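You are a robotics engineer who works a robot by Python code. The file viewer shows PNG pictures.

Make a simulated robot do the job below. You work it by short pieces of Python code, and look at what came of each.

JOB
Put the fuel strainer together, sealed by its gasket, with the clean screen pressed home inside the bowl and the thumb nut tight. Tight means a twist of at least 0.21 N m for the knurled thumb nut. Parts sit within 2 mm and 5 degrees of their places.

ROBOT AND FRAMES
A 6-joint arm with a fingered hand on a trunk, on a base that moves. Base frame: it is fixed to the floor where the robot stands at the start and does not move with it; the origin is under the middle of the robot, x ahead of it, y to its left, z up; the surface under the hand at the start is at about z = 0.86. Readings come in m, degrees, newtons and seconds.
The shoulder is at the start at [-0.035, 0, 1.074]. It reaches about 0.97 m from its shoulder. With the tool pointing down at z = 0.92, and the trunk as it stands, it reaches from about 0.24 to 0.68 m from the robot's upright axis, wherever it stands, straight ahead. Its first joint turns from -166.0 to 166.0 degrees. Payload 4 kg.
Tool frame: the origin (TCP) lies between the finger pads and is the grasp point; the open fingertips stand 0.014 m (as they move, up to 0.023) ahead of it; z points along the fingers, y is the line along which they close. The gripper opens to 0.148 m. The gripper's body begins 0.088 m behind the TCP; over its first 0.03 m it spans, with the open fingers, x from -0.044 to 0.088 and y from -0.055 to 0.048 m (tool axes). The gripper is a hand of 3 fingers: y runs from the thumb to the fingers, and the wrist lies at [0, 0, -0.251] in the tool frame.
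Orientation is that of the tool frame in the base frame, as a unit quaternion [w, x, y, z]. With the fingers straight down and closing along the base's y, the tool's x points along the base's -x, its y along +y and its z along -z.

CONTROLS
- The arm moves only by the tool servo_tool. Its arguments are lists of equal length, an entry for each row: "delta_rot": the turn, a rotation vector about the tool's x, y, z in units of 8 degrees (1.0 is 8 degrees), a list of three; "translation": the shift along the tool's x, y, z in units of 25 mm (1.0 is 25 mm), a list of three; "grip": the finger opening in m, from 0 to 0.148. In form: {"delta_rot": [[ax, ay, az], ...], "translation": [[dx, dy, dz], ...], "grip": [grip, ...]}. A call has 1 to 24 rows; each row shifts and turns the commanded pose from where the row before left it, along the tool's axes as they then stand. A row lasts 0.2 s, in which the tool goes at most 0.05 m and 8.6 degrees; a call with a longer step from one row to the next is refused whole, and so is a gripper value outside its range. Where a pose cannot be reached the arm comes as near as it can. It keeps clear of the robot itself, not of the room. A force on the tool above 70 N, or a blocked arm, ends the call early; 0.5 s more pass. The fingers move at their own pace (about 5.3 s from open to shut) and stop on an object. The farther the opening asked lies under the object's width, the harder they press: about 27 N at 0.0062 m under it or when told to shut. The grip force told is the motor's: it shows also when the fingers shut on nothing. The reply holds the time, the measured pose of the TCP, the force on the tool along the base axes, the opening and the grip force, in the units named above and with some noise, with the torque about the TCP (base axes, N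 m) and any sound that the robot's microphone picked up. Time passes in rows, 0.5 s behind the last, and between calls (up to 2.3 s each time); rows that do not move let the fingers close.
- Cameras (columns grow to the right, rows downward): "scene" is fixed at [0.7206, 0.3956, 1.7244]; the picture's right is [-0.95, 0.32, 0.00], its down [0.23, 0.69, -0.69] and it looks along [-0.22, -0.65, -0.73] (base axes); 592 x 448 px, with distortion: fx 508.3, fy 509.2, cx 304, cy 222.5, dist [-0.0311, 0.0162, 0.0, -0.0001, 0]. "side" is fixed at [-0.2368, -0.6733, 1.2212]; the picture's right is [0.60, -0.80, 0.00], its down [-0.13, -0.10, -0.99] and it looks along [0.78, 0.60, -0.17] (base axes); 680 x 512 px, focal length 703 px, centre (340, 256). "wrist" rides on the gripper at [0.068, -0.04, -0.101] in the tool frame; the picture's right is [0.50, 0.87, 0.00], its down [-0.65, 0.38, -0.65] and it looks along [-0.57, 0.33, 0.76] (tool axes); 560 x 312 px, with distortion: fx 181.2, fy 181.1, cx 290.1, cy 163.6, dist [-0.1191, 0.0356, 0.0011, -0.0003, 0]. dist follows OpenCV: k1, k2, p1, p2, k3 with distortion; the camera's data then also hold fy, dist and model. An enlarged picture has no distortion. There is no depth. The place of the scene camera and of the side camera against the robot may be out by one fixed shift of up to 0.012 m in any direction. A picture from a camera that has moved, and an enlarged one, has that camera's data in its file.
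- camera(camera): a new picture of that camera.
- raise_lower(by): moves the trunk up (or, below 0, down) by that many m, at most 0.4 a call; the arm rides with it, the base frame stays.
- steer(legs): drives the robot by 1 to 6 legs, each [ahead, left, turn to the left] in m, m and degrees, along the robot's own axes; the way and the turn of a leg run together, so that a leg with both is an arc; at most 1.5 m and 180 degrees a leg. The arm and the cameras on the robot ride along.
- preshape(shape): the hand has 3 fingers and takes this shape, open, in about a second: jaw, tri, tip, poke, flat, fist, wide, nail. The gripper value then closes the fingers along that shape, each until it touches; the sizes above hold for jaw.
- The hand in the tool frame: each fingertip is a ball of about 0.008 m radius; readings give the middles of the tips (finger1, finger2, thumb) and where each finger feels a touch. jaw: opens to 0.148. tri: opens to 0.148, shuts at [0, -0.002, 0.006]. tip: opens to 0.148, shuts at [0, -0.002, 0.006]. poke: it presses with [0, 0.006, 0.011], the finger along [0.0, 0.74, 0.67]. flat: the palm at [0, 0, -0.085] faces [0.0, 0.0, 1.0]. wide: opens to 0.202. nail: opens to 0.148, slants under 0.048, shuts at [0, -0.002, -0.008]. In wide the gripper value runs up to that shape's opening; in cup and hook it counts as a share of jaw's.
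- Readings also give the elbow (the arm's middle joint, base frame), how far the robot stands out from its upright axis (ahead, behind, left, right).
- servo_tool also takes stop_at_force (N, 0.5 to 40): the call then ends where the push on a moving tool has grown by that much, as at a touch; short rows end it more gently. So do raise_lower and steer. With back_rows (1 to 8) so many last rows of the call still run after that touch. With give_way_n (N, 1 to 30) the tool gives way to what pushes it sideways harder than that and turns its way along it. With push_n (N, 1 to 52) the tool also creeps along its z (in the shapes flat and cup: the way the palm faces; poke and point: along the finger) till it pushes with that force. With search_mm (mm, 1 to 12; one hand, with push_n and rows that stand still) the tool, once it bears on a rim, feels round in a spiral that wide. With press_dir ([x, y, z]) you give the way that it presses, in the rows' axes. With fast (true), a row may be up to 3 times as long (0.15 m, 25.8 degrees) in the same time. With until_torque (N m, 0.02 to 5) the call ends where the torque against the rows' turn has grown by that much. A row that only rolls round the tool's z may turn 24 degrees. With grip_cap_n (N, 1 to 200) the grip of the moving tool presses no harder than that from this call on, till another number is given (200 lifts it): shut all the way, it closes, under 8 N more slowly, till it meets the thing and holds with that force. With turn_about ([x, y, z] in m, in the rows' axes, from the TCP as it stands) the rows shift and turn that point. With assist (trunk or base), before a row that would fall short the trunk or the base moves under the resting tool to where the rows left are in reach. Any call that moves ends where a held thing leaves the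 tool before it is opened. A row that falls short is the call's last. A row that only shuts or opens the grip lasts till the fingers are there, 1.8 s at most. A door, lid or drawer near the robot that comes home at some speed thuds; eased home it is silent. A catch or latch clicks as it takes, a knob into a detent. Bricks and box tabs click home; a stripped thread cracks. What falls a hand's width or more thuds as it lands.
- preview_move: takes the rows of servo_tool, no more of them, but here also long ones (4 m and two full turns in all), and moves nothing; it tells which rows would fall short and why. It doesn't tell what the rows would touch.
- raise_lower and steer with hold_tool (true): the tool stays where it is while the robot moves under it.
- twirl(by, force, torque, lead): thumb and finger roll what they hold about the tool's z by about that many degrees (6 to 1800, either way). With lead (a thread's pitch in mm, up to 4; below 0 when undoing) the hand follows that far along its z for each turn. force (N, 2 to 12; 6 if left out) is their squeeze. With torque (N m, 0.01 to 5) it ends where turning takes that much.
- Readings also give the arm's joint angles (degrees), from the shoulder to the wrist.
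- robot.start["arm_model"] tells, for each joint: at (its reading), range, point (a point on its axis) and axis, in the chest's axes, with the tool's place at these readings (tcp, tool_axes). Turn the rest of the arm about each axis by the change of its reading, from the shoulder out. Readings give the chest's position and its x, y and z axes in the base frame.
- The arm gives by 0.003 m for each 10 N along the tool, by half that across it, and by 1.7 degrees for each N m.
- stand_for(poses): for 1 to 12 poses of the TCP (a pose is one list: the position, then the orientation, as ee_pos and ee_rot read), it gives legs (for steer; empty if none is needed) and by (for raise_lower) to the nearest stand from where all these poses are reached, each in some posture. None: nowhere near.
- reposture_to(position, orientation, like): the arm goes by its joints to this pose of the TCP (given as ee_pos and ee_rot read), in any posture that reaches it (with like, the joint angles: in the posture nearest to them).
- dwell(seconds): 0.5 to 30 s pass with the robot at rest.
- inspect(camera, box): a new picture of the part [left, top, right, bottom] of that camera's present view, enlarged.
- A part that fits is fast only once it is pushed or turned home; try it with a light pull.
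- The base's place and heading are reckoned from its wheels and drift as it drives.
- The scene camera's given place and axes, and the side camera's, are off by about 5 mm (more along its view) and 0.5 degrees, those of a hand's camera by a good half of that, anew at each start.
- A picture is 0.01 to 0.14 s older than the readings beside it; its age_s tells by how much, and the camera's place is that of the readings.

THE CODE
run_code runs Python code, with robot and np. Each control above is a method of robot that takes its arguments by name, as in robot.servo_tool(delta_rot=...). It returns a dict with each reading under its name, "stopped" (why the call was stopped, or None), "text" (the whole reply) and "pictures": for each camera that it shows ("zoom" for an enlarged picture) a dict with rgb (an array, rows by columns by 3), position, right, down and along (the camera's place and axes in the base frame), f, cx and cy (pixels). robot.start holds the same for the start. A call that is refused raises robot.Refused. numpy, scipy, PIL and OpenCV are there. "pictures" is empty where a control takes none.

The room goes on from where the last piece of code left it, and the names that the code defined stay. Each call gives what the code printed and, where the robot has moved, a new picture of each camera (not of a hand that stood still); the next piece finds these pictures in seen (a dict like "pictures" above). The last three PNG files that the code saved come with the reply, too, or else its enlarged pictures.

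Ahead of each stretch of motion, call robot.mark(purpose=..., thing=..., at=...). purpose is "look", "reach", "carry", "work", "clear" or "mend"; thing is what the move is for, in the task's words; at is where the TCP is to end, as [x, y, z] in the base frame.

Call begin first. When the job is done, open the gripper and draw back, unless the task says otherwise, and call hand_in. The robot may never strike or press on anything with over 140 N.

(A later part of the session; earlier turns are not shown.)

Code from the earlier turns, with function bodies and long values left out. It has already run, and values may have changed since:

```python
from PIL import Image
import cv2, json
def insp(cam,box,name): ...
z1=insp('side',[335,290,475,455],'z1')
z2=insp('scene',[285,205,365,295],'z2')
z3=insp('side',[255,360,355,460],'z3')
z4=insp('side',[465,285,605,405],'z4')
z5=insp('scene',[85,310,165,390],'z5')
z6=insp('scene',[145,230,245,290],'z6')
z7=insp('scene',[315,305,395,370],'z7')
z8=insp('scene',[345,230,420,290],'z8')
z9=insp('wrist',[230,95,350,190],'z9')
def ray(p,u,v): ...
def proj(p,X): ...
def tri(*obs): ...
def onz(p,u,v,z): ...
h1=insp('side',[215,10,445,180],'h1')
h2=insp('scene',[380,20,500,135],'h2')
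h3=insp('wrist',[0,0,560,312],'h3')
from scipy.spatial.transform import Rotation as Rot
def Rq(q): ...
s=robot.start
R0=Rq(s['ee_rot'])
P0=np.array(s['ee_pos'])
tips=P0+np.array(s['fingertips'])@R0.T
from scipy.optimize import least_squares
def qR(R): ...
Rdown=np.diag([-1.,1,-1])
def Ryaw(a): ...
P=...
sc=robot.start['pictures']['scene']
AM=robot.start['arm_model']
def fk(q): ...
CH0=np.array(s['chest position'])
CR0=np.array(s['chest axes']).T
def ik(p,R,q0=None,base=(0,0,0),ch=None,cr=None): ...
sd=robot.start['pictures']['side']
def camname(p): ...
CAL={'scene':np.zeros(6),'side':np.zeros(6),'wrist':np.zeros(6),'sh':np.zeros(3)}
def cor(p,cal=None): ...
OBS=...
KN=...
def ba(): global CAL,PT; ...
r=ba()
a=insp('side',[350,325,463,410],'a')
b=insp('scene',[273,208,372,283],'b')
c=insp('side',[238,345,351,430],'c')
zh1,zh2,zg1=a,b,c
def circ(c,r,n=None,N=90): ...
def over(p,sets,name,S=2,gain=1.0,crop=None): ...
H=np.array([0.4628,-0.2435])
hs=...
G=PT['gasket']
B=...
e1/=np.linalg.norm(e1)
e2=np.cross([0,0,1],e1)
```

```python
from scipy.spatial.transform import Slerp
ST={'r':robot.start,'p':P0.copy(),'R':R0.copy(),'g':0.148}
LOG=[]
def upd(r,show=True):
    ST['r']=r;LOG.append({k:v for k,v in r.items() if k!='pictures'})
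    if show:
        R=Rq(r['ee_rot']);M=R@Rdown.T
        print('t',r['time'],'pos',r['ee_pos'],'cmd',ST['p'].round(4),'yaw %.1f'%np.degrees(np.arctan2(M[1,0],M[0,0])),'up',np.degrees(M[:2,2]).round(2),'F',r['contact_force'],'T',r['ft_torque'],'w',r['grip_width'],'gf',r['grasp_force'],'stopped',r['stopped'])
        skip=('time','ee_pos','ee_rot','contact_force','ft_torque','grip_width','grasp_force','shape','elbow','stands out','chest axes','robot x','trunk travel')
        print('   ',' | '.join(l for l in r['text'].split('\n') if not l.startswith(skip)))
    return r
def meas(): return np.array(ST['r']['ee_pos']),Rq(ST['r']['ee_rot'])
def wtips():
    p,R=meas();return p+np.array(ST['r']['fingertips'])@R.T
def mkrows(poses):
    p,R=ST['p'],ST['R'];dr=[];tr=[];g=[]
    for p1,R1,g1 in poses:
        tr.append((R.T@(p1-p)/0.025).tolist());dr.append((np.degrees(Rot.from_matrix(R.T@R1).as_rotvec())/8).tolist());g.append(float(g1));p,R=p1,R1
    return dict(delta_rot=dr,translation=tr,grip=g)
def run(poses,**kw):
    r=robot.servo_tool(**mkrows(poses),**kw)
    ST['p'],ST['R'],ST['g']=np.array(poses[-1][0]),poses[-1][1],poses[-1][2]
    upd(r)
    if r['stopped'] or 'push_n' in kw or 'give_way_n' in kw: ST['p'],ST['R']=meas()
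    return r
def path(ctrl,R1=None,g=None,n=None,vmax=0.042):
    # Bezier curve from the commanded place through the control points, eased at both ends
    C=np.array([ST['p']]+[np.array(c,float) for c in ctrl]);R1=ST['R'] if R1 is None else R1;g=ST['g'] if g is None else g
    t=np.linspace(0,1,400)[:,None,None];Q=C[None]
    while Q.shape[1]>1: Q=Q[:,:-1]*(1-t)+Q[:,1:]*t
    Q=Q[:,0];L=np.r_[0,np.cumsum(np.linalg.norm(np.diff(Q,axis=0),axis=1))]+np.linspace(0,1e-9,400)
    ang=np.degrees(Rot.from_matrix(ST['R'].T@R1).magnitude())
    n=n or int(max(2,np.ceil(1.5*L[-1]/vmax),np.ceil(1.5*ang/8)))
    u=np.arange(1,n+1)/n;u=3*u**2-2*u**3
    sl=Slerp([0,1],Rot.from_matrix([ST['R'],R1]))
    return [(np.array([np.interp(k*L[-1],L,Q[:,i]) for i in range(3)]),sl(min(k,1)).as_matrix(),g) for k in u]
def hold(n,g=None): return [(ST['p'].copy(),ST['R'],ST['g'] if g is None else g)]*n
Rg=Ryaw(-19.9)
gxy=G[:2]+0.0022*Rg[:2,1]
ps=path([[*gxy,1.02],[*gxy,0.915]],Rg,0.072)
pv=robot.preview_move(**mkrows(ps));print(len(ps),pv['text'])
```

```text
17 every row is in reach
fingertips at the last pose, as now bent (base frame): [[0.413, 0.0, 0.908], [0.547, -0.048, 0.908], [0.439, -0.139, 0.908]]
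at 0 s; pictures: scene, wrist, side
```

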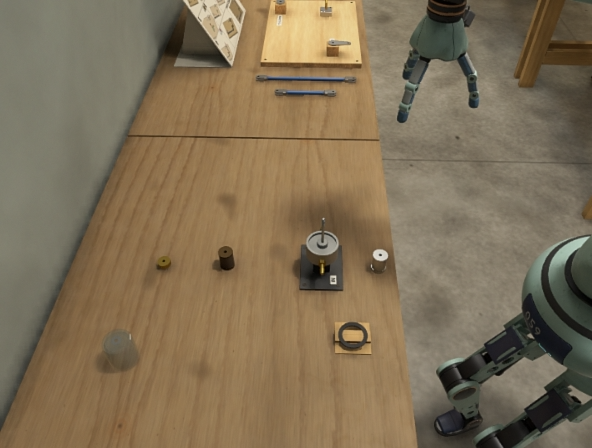

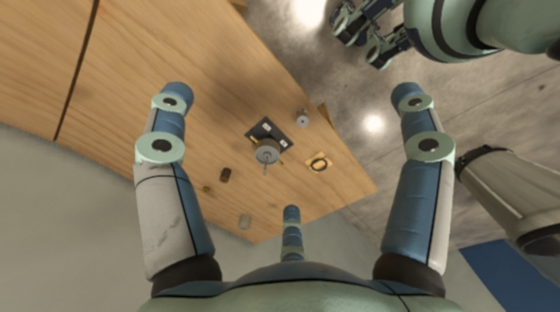

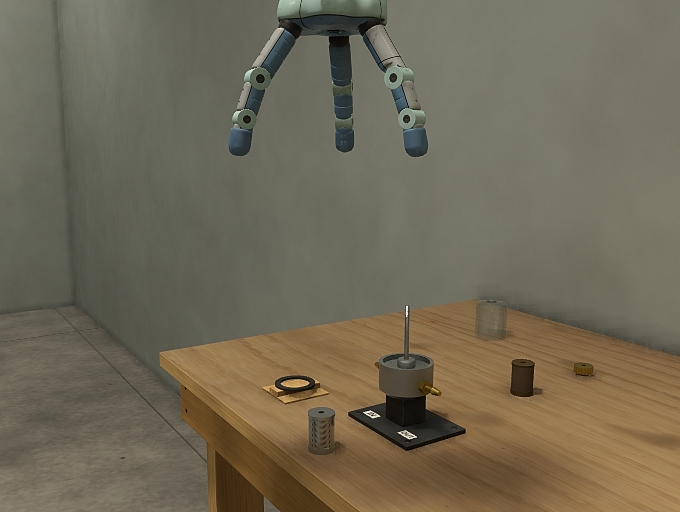

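```python
robot.mark(purpose='reach',thing='gasket',at=[float(gxy[0]),float(gxy[1]),0.889])
upd(robot.preshape(shape='tip'))
run(ps)
print(wtips().round(4))
def zoom(cam,X,name=None,k=6):
    p=sc if cam=='scene' else sd
    u,v=proj(cor(p),X)[0];h,w=p['rgb'].shape[:2];w2,h2=w/k/2,h/k/2
    u=min(max(u,w2),w-w2);v=min(max(v,h2),h-h2)
    r=robot.inspect(camera=cam,box=[int(round(u-w2)),int(round(v-h2)),int(round(u+w2)),int(round(v+h2))]);p=r['pictures']['zoom']
    if name: Image.fromarray(p['rgb']).save(name+'.png')
    return p
def wzoom(X,name=None,k=2):
    p=robot.camera(camera='wrist')['pictures']['wrist']
    u,v=proj(cor(p),X)[0];h,w=p['rgb'].shape[:2];w2,h2=w/k/2,h/k/2
    u=min(max(u,w2),w-w2);v=min(max(v,h2),h-h2)
    p=robot.inspect(camera='wrist',box=[int(round(u-w2)),int(round(v-h2)),int(round(u+w2)),int(round(v+h2))])['pictures']['zoom']
    if name: Image.fromarray(p['rgb']).save(name+'.png')
    return p
a1=zoom('side',G+[0,0,.02],'a');b1=zoom('scene',G+[0,0,.02],'b');c1=wzoom(G,'c',2.2)
```

```text
t 0.9 pos [0.2475, -0.298, 1.2093] cmd [ 0.2474 -0.298   1.2093] yaw -0.1 up [-0.   -0.11] F [-0.4, -0.6, 0.6] T [-0.01, 0.04, -0.02] w 0.1478 gf 0.1 stopped None
    fingertips: [[0.0707, 0.0407, 0.0057], [-0.0711, 0.0412, 0.006], [-0.0001, -0.0826, 0.0069]] | joint angles: [54.4, -2.2, 0.0, 89.9, 7.9, 86.7, -144.4] | chest position: [-0.0644, -0.0004, 1.0781]
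t 4.6 pos [0.4667, -0.0622, 0.912] cmd [ 0.4657 -0.0616  0.915 ] yaw -19.8 up [0.27 0.19] F [0.8, 0.2, 0.1] T [0.01, -0.01, 0.0] w 0.072 gf 0.0 stopped None
    fingertips: [[0.0376, 0.0215, 0.0059], [-0.0376, 0.0223, 0.0063], [0.0007, -0.0428, 0.0056]] | joint angles: [7.4, 21.9, 0.0, 101.7, 1.5, 47.0, -78.5] | joints allow a turn about the tool's z of: [250.0, -90.0] | chest position: [-0.0643, -0.0004, 1.0781]
[[ 0.4386 -0.0292  0.9061]
 [ 0.5096 -0.054   0.9055]
 [ 0.4515 -0.1022  0.9066]]
at 5 s; pictures: scene, wrist, side, a.png, b.png, c.png
```

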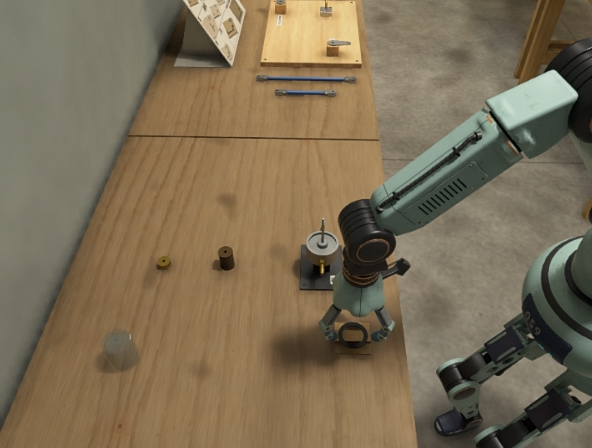

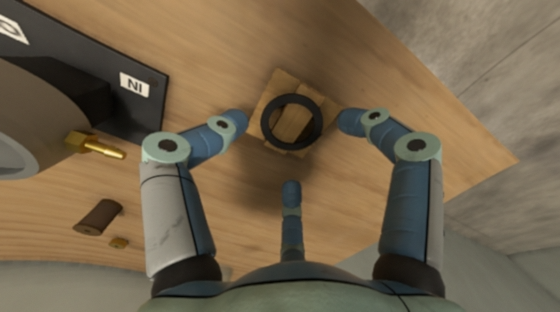

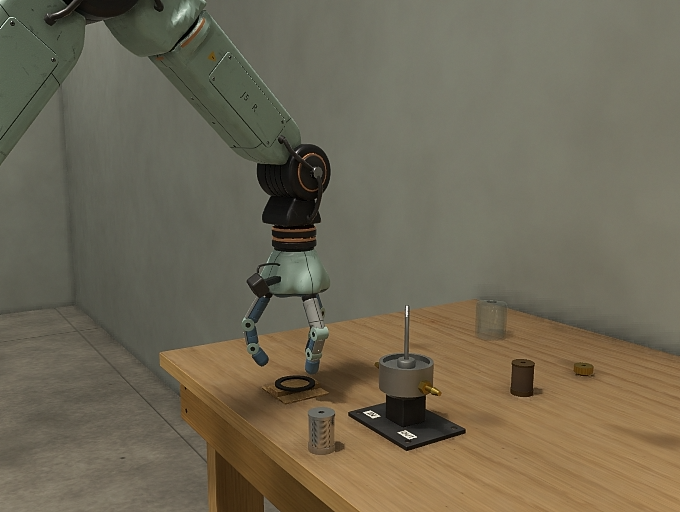

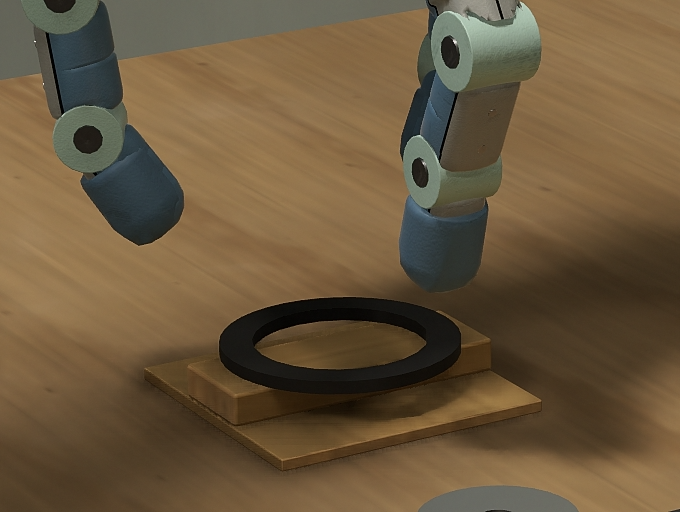

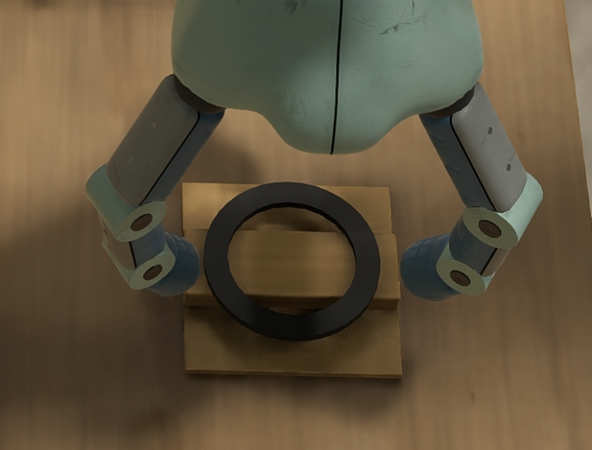

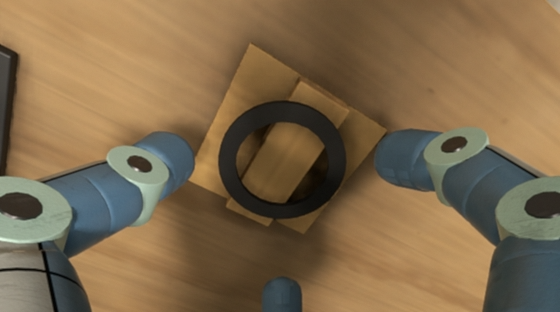

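```python
def sph(p,c,r=0.008,N=30):
    d=c-cor(p)['position'];d/=np.linalg.norm(d);a=np.cross(d,[0.1,0.2,1]);a/=np.linalg.norm(a);b=np.cross(d,a)
    t=np.linspace(0,2*np.pi,N,endpoint=False)[:,None];return c+r*(np.cos(t)*a+np.sin(t)*b)
W=wtips()
for p,n in ((a1,'a'),(b1,'b'),(c1,'c')):
    over(p,[circ(G,0.028),circ(G,0.0205)]+[sph(p,w) for w in W]+[np.array([PT[k] for k in ('g1','g2','g3')])],n,gain=1.3)
w0=robot.start['pictures']['wrist']
def camM(p):
    M=np.stack([p['right'],p['down'],p['along']],1);U,_,Vt=np.linalg.svd(M);return U@Vt
TC=R0.T@(w0['position']-P0);RC=R0.T@camM(w0)
def toolfrom(p):
    R=camM(p)@RC.T;return p['position']-R@TC,R
print(TC,toolfrom(c1)[0],toolfrom(seen['wrist'])[0],meas()[0],list(ST['r']['pictures']))
```

```text
[ 0.06962126 -0.03933864 -0.10037874] [ 0.46795053 -0.06263131  0.91420701] [ 0.46795053 -0.06263131  0.91420701] [ 0.4667 -0.0622  0.912 ] []
at 5 s; pictures: a.png, b.png, c.png
```

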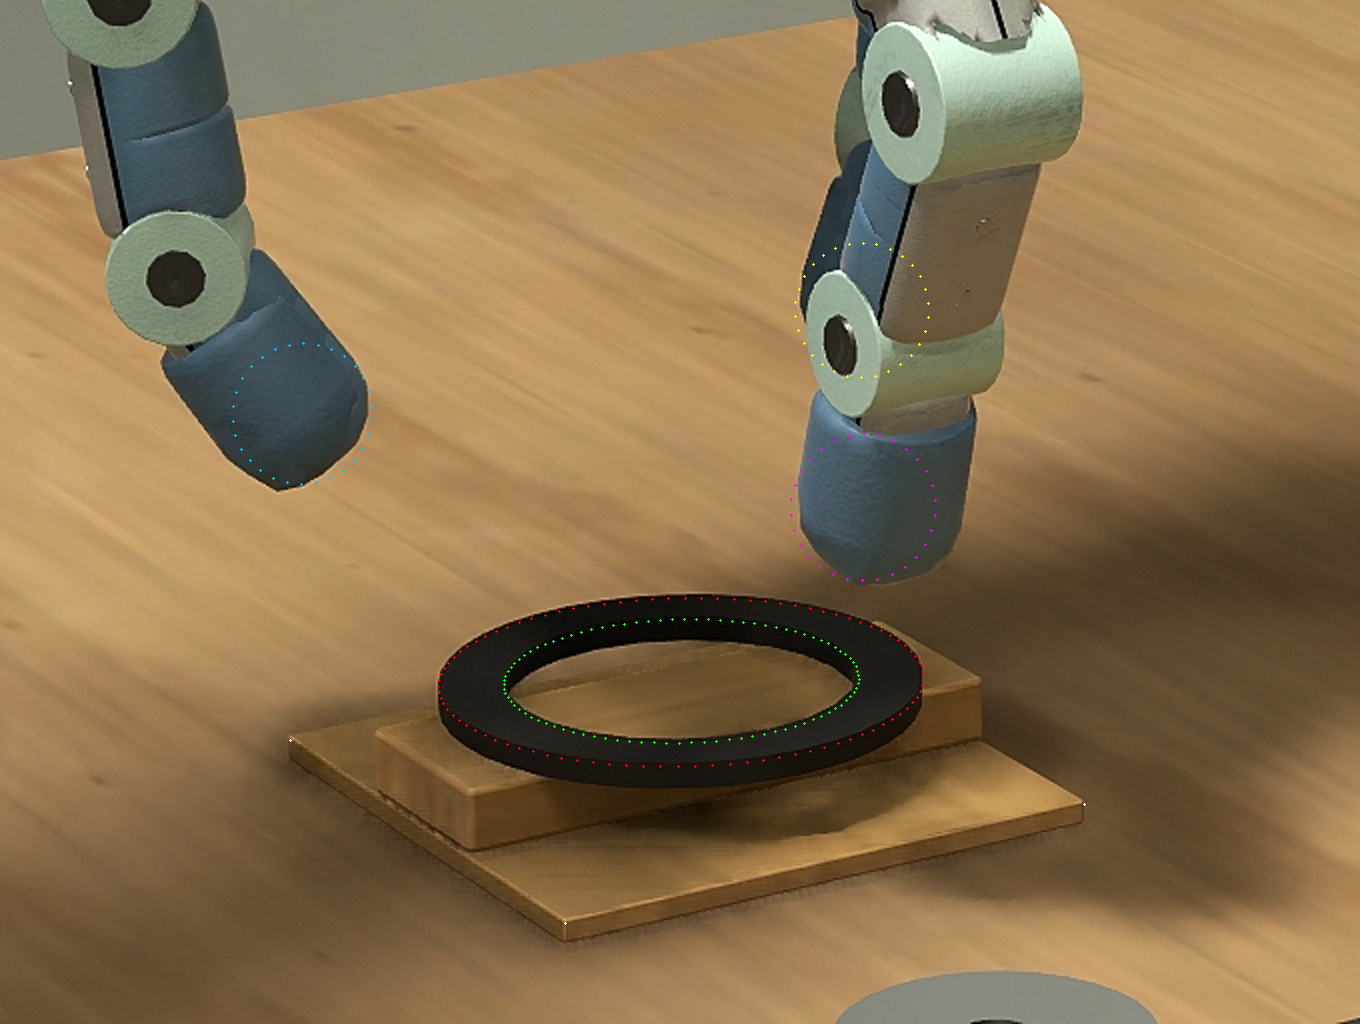

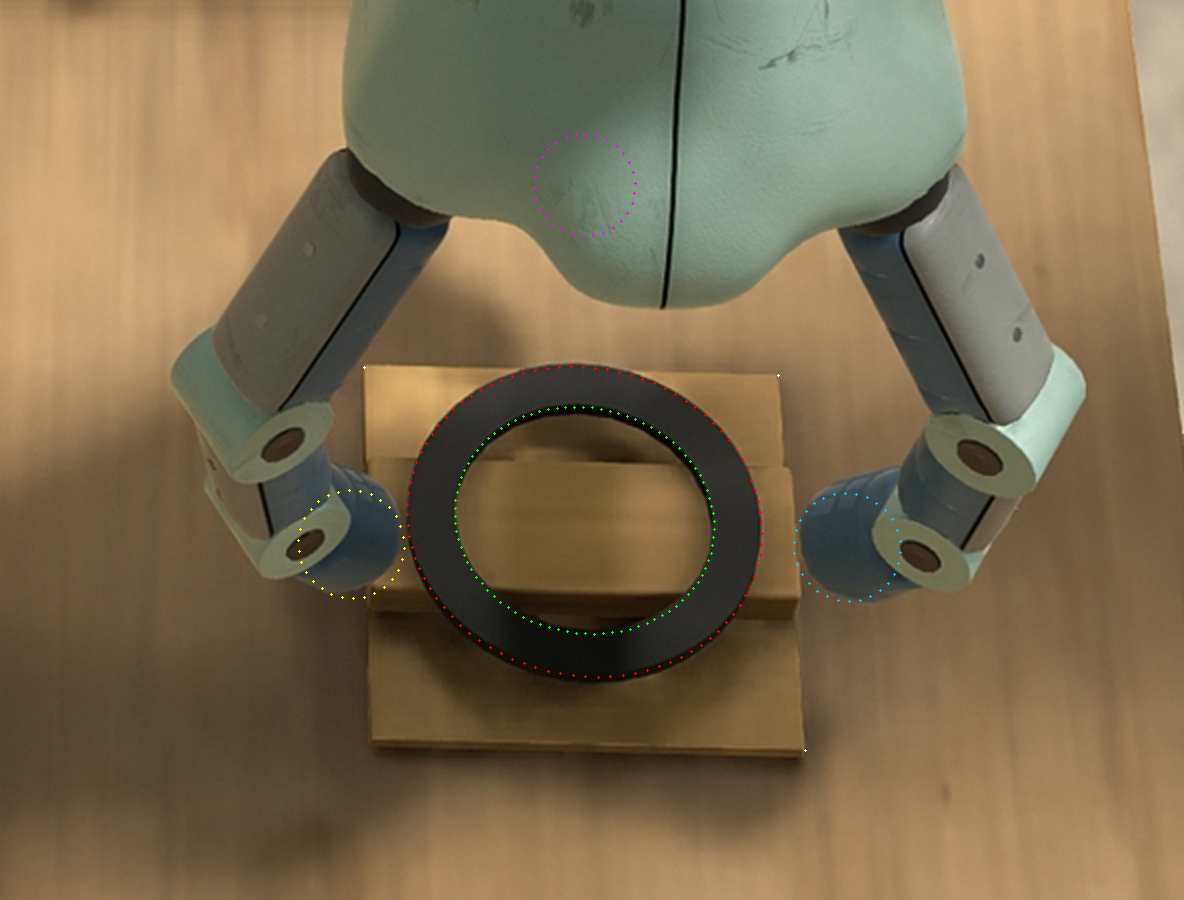

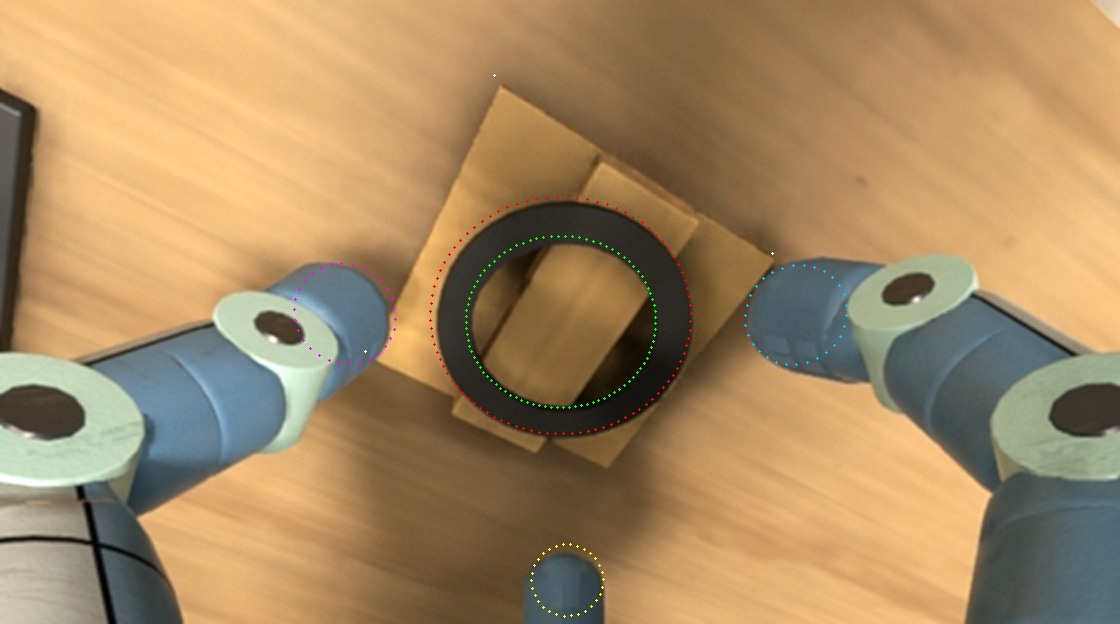

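```python
upd(robot.dwell(seconds=0.5))
w=robot.camera(camera='wrist')['pictures']['wrist'];print(toolfrom(w)[0],w['position'])
p_,R_=fk(ST['r']['joint angles']);print(CH0+CR0@p_)
p_,R_=fk(AM['at']);print(CH0+CR0@p_)
print(ST['r']['robot x, y, heading'],ST['r']['chest axes'])
```

```text
t 5.1 pos [0.4667, -0.0622, 0.9124] cmd [ 0.4657 -0.0616  0.915 ] yaw -19.7 up [0.15 0.21] F [-0.1, 0.2, 0.7] T [-0.02, 0.02, 0.04] w 0.072 gf 0.0 stopped None
    mean force: [-0.06, 0.01, -0.31] | fingertips: [[0.0376, 0.0215, 0.0059], [-0.0376, 0.0223, 0.0063], [0.0007, -0.0428, 0.0056]] | joint angles: [7.4, 21.9, 0.0, 101.7, 1.5, 47.0, -78.6] | chest position: [-0.0644, -0.0004, 1.0781]
[ 0.46785168 -0.06269849  0.91459048] [ 0.3892 -0.0762  1.0151]
[ 0.46634373 -0.06320791  0.91279023]
[ 0.24816334 -0.2987      1.20829238]
[0.0007, -0.0024, -0.1] [[0.9858, 0.0, -0.1682], [0.0, 1.0, 0.0], [0.1682, 0.0, 0.9858]]
at 5 s; pictures: scene, wrist, side
```

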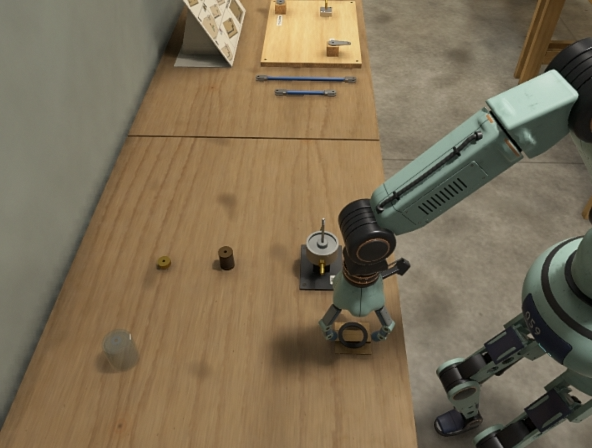

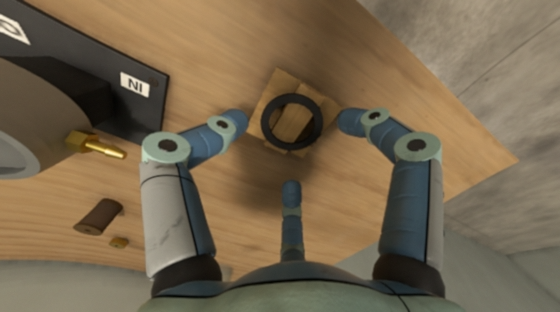

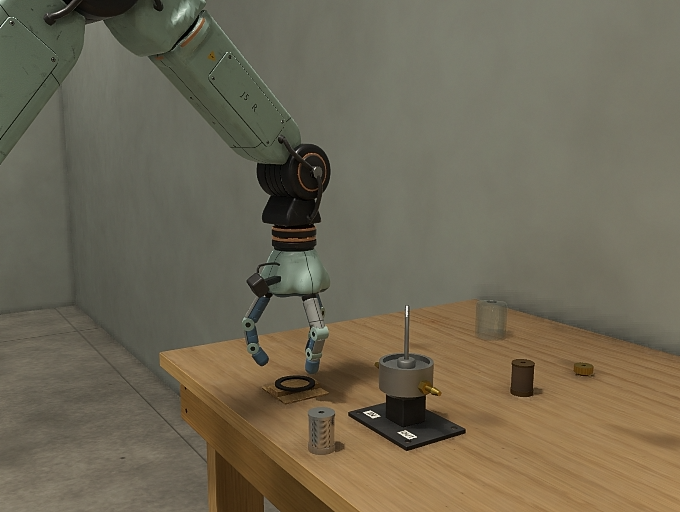

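```python
def sync():
    ST['p']=meas()[0].copy()
sync()
robot.mark(purpose='reach',thing='gasket',at=[0.4658,-0.0614,0.8805])
run(path([[0.4658,-0.0614,0.8805]],g=0.067,n=5))
W=wtips();print(W.round(4))
a1=zoom('side',G+[0,0,.01]);b1=zoom('scene',G+[0,0,.01]);c2=wzoom(G,None,2.2);print(toolfrom(c2)[0])
for p,n in ((a1,'a'),(b1,'b'),(c2,'c')):
    over(p,[circ(G,0.028)]+[sph(p,w) for w in W],n,gain=1.4)
```

```text
t 6.5 pos [0.4653, -0.0621, 0.8829] cmd [ 0.4658 -0.0614  0.8805] yaw -19.7 up [0.15 0.21] F [0.4, -0.2, -0.4] T [-0.02, -0.02, 0.02] w 0.0669 gf 0.1 stopped None
    fingertips: [[0.0361, 0.0215, 0.0054], [-0.0364, 0.021, 0.0054], [-0.0005, -0.0414, 0.0065]] | joint angles: [7.2, 24.7, 0.0, 103.0, 1.6, 42.9, -78.6] | joints allow a turn about the tool's z of: [250.0, -90.0] | chest position: [-0.0644, -0.0004, 1.0781]
[[ 0.4385 -0.0297  0.8775]
 [ 0.5066 -0.0546  0.8774]
 [ 0.4518 -0.1013  0.8766]]
[ 0.46544749 -0.06147714  0.88346097]
at 6 s; pictures: scene, wrist, side, a.png, b.png, c.png
```

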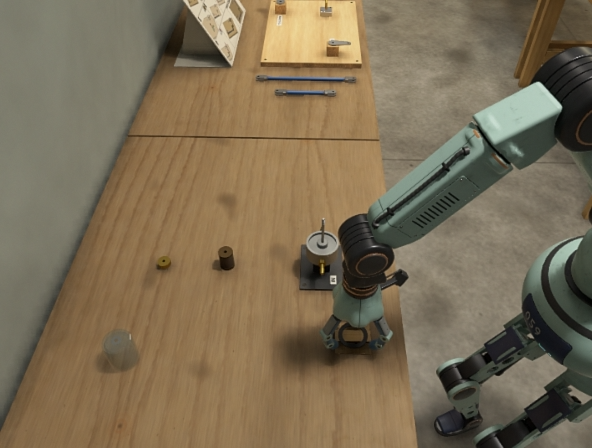

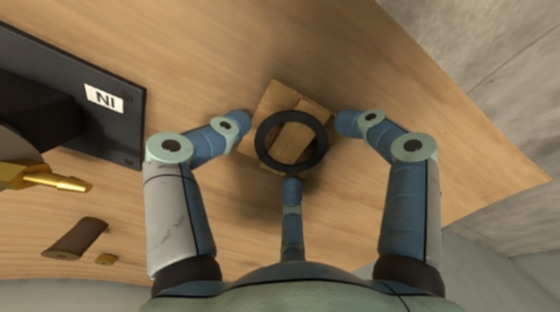

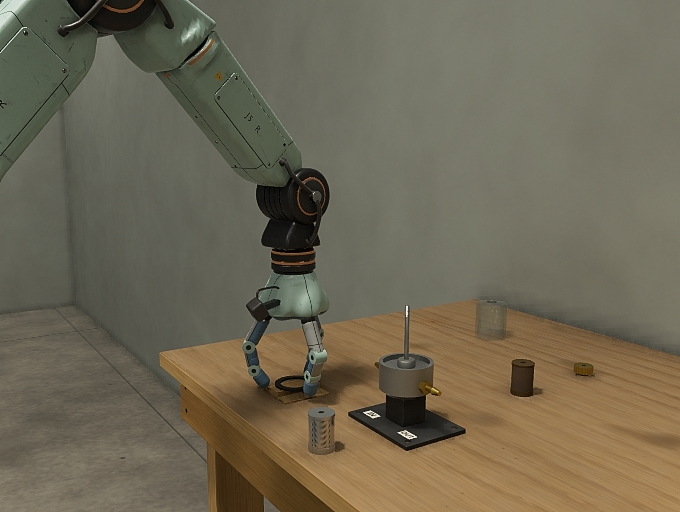

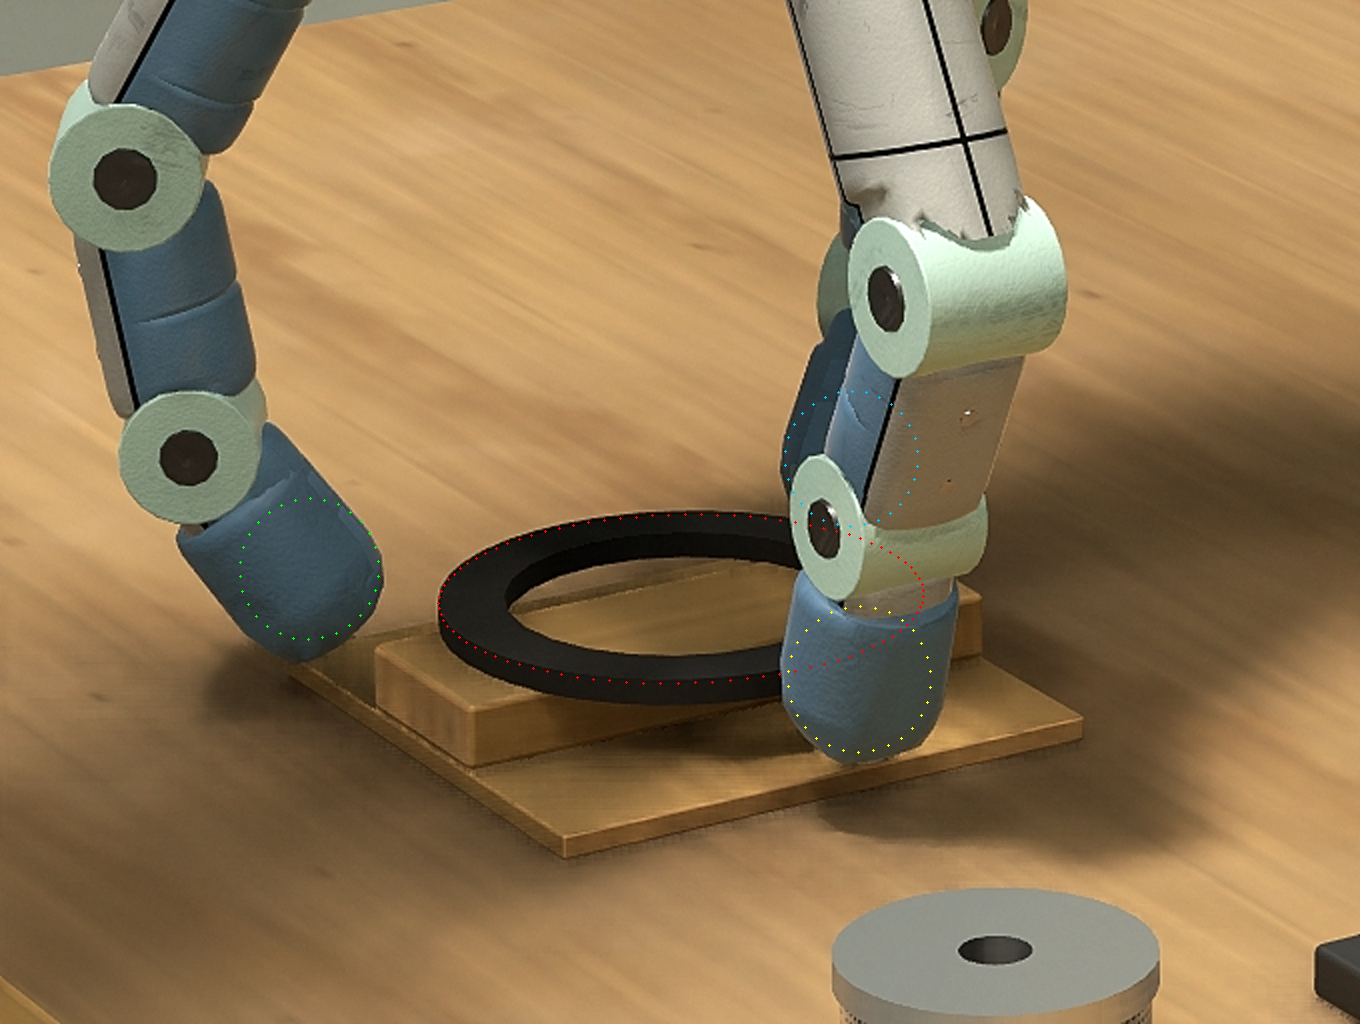

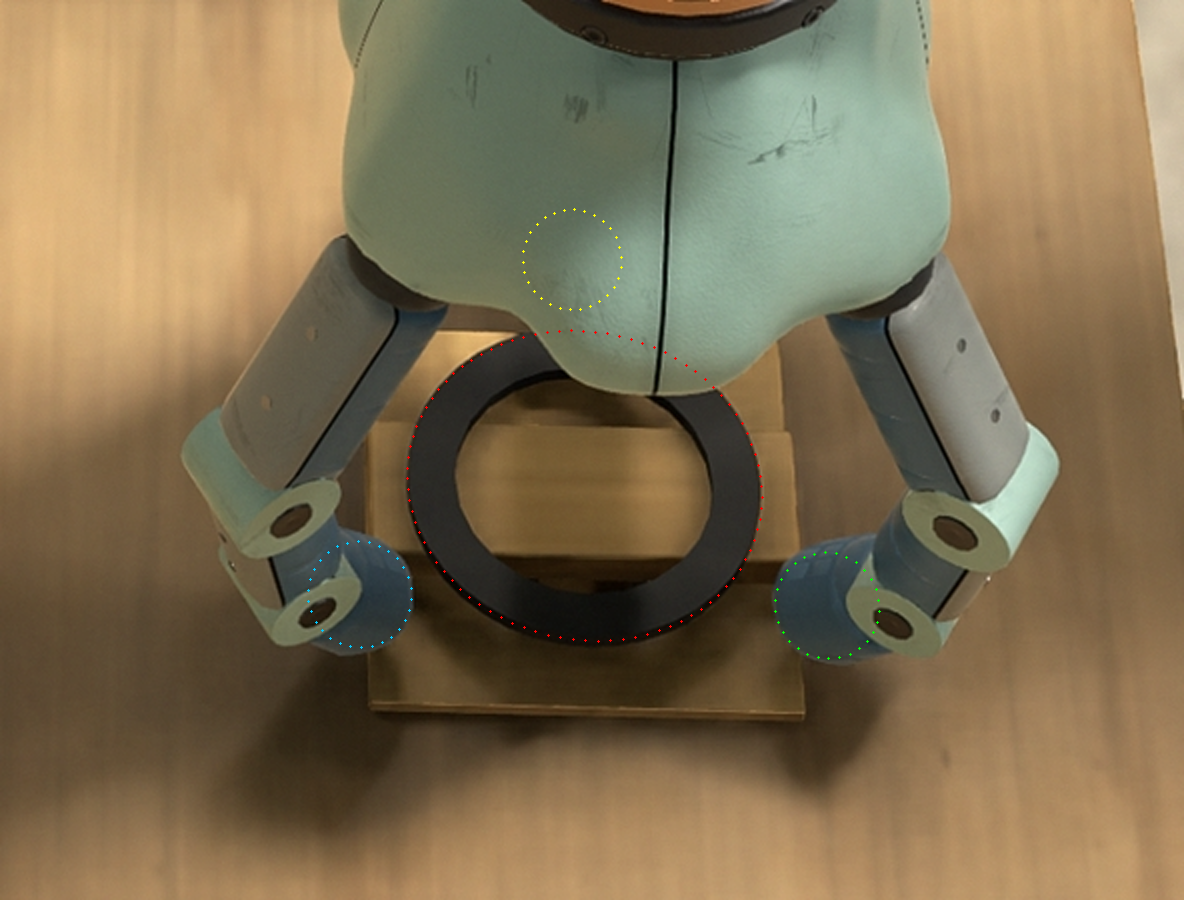

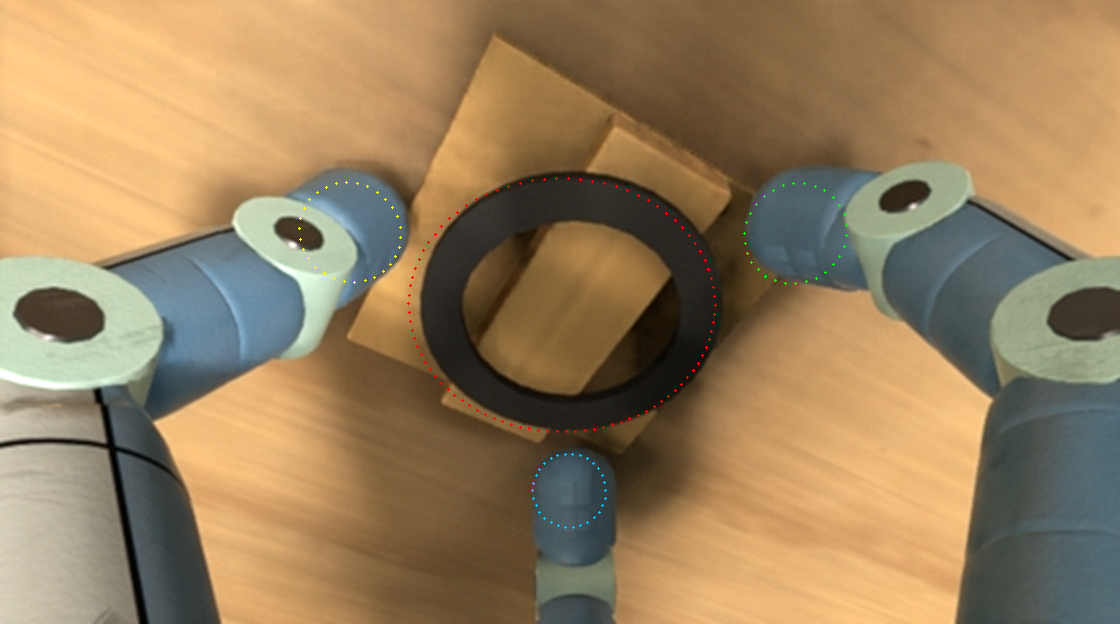

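```python
robot.mark(purpose='reach',thing='gasket',at=[0.466,-0.061,0.8797])
ps=path([ST['p']+[0.0002,0.0005,-0.0008]],g=0.0,n=2)
run(ps+[ps[-1]]*2,grip_cap_n=6)
W=wtips();print(W.round(4))
a1=zoom('side',G+[0,0,.01]);b1=zoom('scene',G+[0,0,.01]);c3=wzoom(G,None,2.2);print(toolfrom(c3)[0])
for p,n in ((a1,'a'),(b1,'b'),(c3,'c')):
    over(p,[circ(G,0.028)],n,gain=1.4)
```

```text
t 8.2 pos [0.4644, -0.0608, 0.8821] cmd [ 0.466  -0.0609  0.8797] yaw -19.7 up [0.15 0.21] F [-0.6, -2.0, 3.7] T [0.0, 0.02, 0.01] w 0.0485 gf 4.9 stopped None
    mean force: [-0.72, -0.67, 3.46] | fingertips: [[0.0282, 0.0144, 0.0051], [-0.0276, 0.0162, 0.0042], [0.0001, -0.0314, 0.0054]] | touch: [[0.0227, 0.0131, 0.0091], [-0.023, 0.014, 0.0073], [0.0, -0.0262, 0.0082]] | joint angles: [7.1, 24.7, 0.0, 102.9, 1.5, 42.9, -78.4] | joints allow a turn about the tool's z of: [250.0, -90.0] | chest position: [-0.0646, -0.0005, 1.078]
[[ 0.4427 -0.0378  0.877 ]
 [ 0.4958 -0.0549  0.8778]
 [ 0.4537 -0.0903  0.8768]]
[ 0.46620748 -0.06112418  0.88405246]
at 8 s; pictures: scene, wrist, side, a.png, b.png, c.png
```

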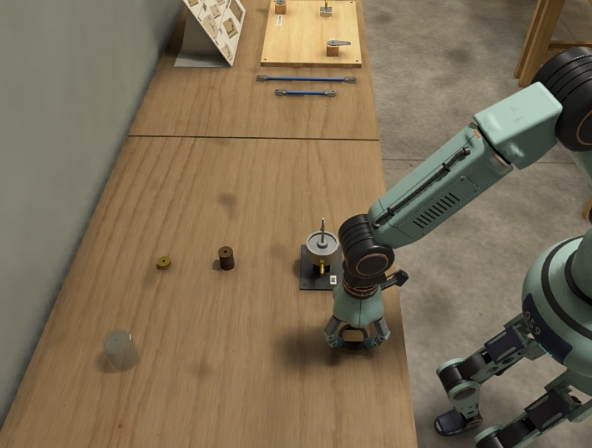

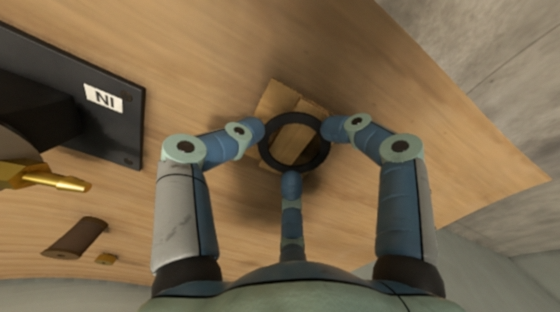

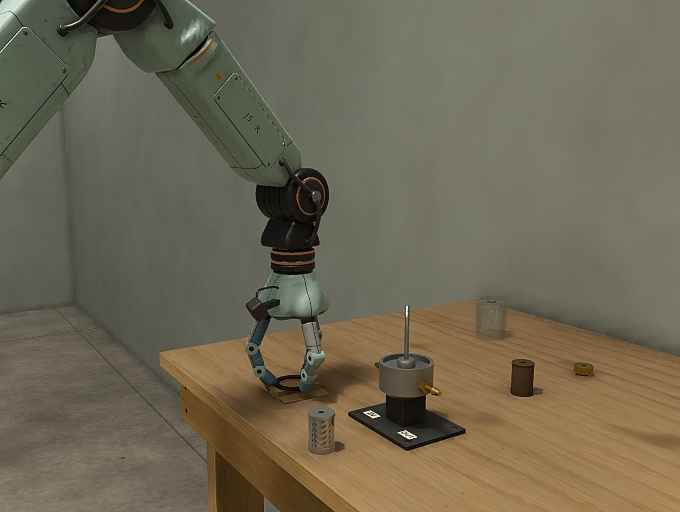

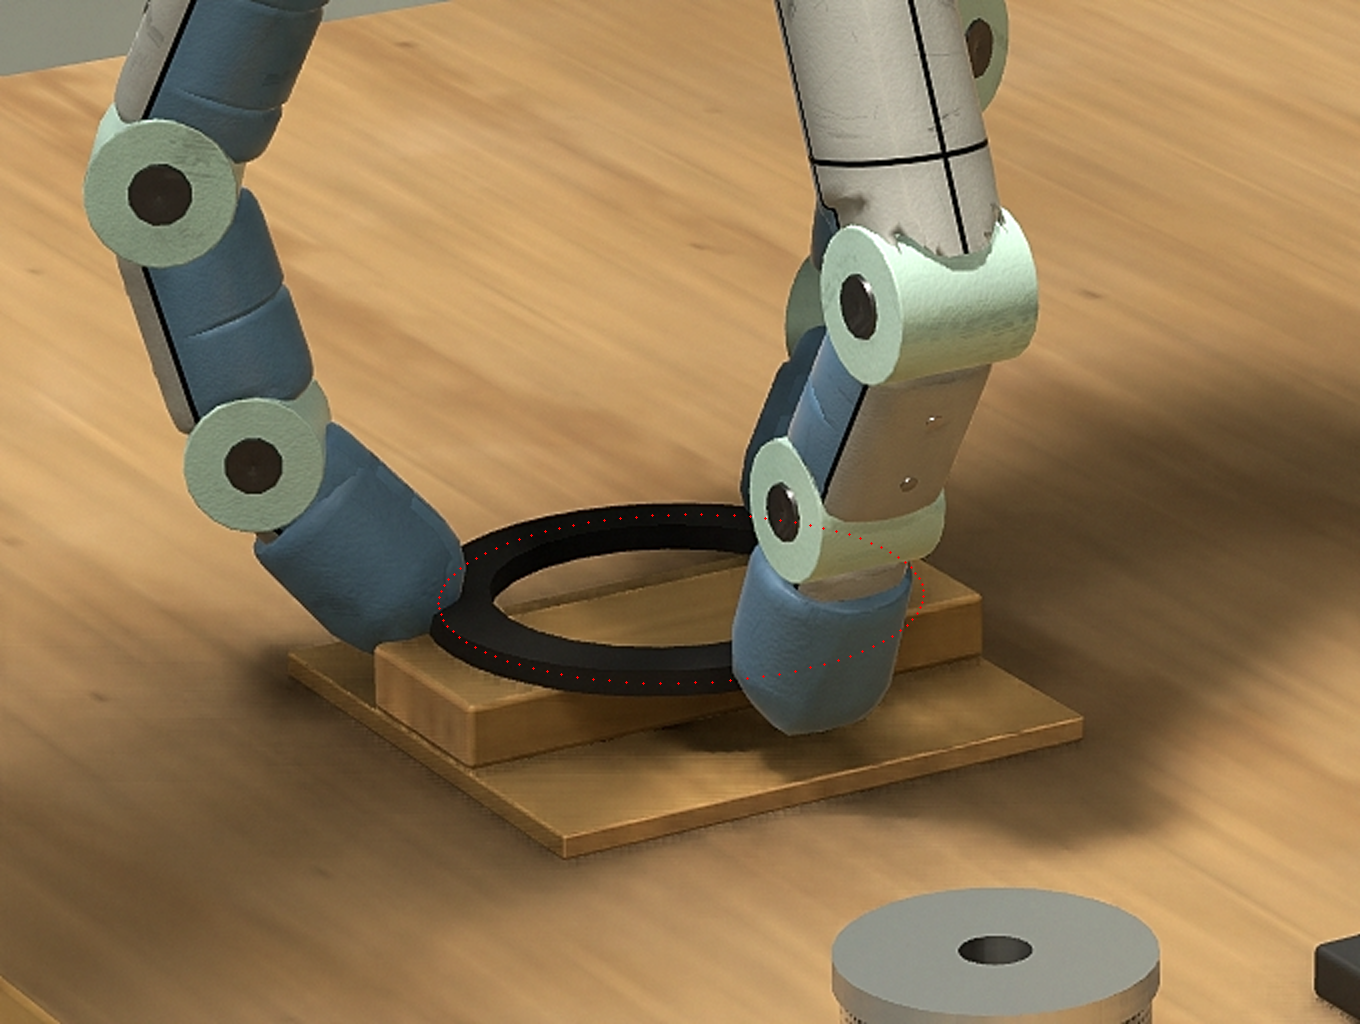

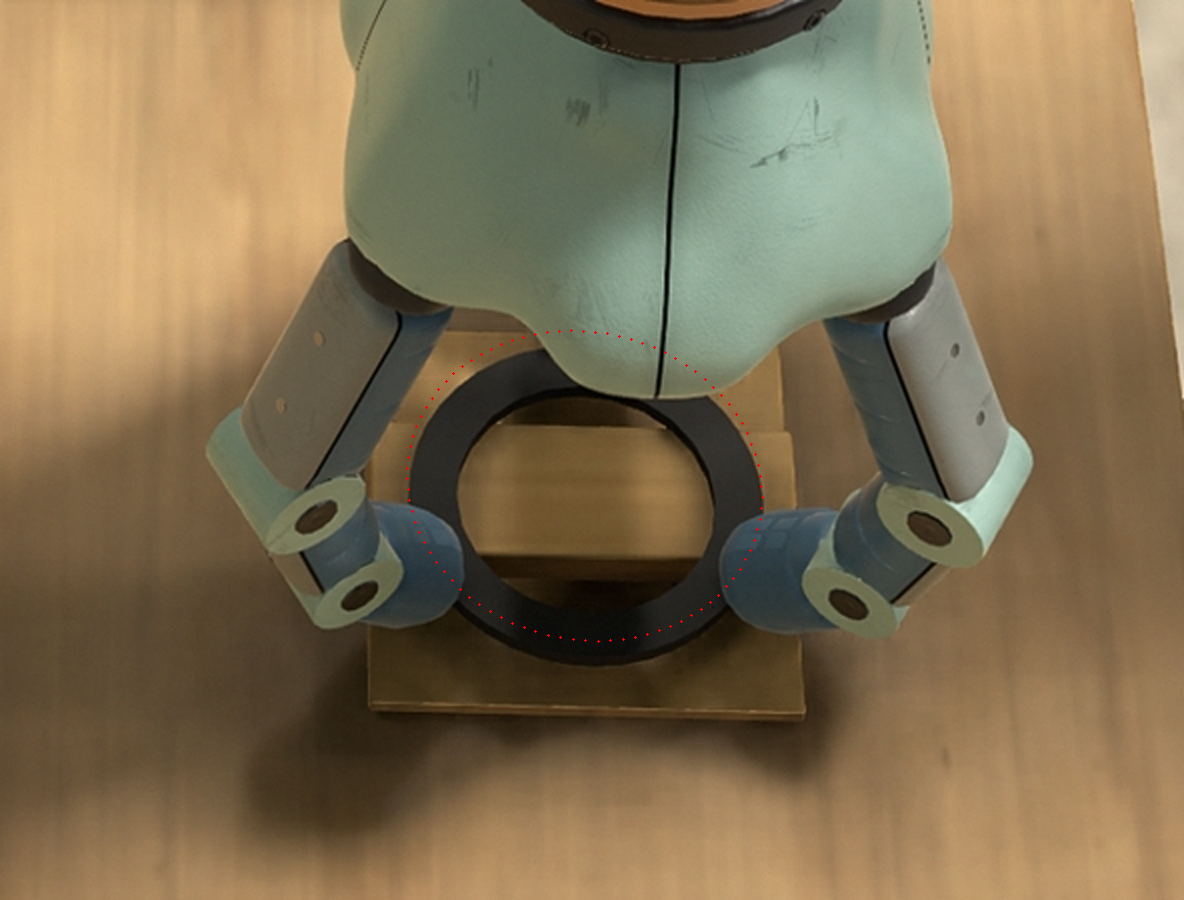

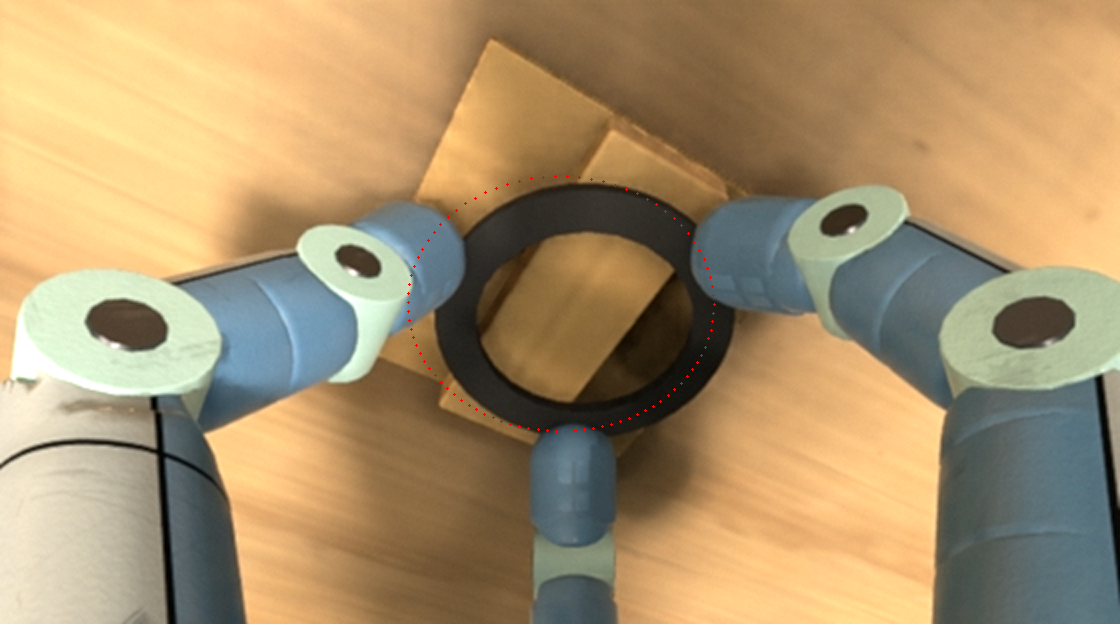

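```python
robot.mark(purpose='mend',thing='gasket',at=[0.466,-0.061,0.880])
ps=path([ST['p']+[0,0,-0.0018]],g=0.057,n=2)
run(ps)
print(wtips().round(4))
a0=zoom('side',G+[0,0,.01])
robot.mark(purpose='reach',thing='gasket',at=[0.466,-0.061,0.880])
run(hold(2,0.0),grip_cap_n=3)
W=wtips();print(W.round(4))
a1=zoom('side',G+[0,0,.01]);b1=zoom('scene',G+[0,0,.01])
for p,n in ((a0,'a'),(a1,'b'),(b1,'c')):
    over(p,[circ(G,0.028)],n,gain=1.4,crop=[60,150,560,440])
```

```text
t 9.5 pos [0.4653, -0.0617, 0.8788] cmd [ 0.466  -0.0609  0.8779] yaw -19.7 up [0.15 0.21] F [1.2, 0.5, 0.1] T [-0.05, 0.02, 0.0] w 0.0566 gf 0.1 stopped None
    fingertips: [[0.0308, 0.0182, 0.0048], [-0.0314, 0.0179, 0.0052], [-0.0002, -0.0349, 0.0061]] | joint angles: [7.1, 25.0, 0.0, 103.1, 1.6, 42.5, -78.5] | joints allow a turn about the tool's z of: [250.0, -90.0] | chest position: [-0.0644, -0.0004, 1.078]
[[ 0.4424 -0.0342  0.874 ]
 [ 0.5009 -0.0554  0.8735]
 [ 0.4537 -0.0946  0.8728]]
t 10.5 pos [0.4654, -0.0616, 0.8789] cmd [ 0.466  -0.0609  0.8779] yaw -19.7 up [0.02 0.11] F [0.1, 0.7, 0.8] T [0.0, -0.03, -0.01] w 0.0494 gf 3.1 stopped None
    mean force: [0.36, 0.32, 0.26] | fingertips: [[0.0292, 0.0175, 0.0056], [-0.0289, 0.0165, 0.0061], [-0.0001, -0.0305, 0.0061]] | touch: [[0.0243, 0.0147, 0.0057], [-0.0241, 0.0146, 0.0059], [0.0, -0.0257, 0.0054]] | joint angles: [7.1, 25.0, 0.0, 103.1, 1.6, 42.5, -78.5] | joints allow a turn about the tool's z of: [250.0, -90.0] | chest position: [-0.0644, -0.0003, 1.0781]
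[[ 0.4438 -0.0353  0.8733]
 [ 0.4982 -0.0558  0.8728]
 [ 0.4552 -0.0904  0.8729]]
at 11 s; pictures: scene, wrist, side, a.png, b.png, c.png
```

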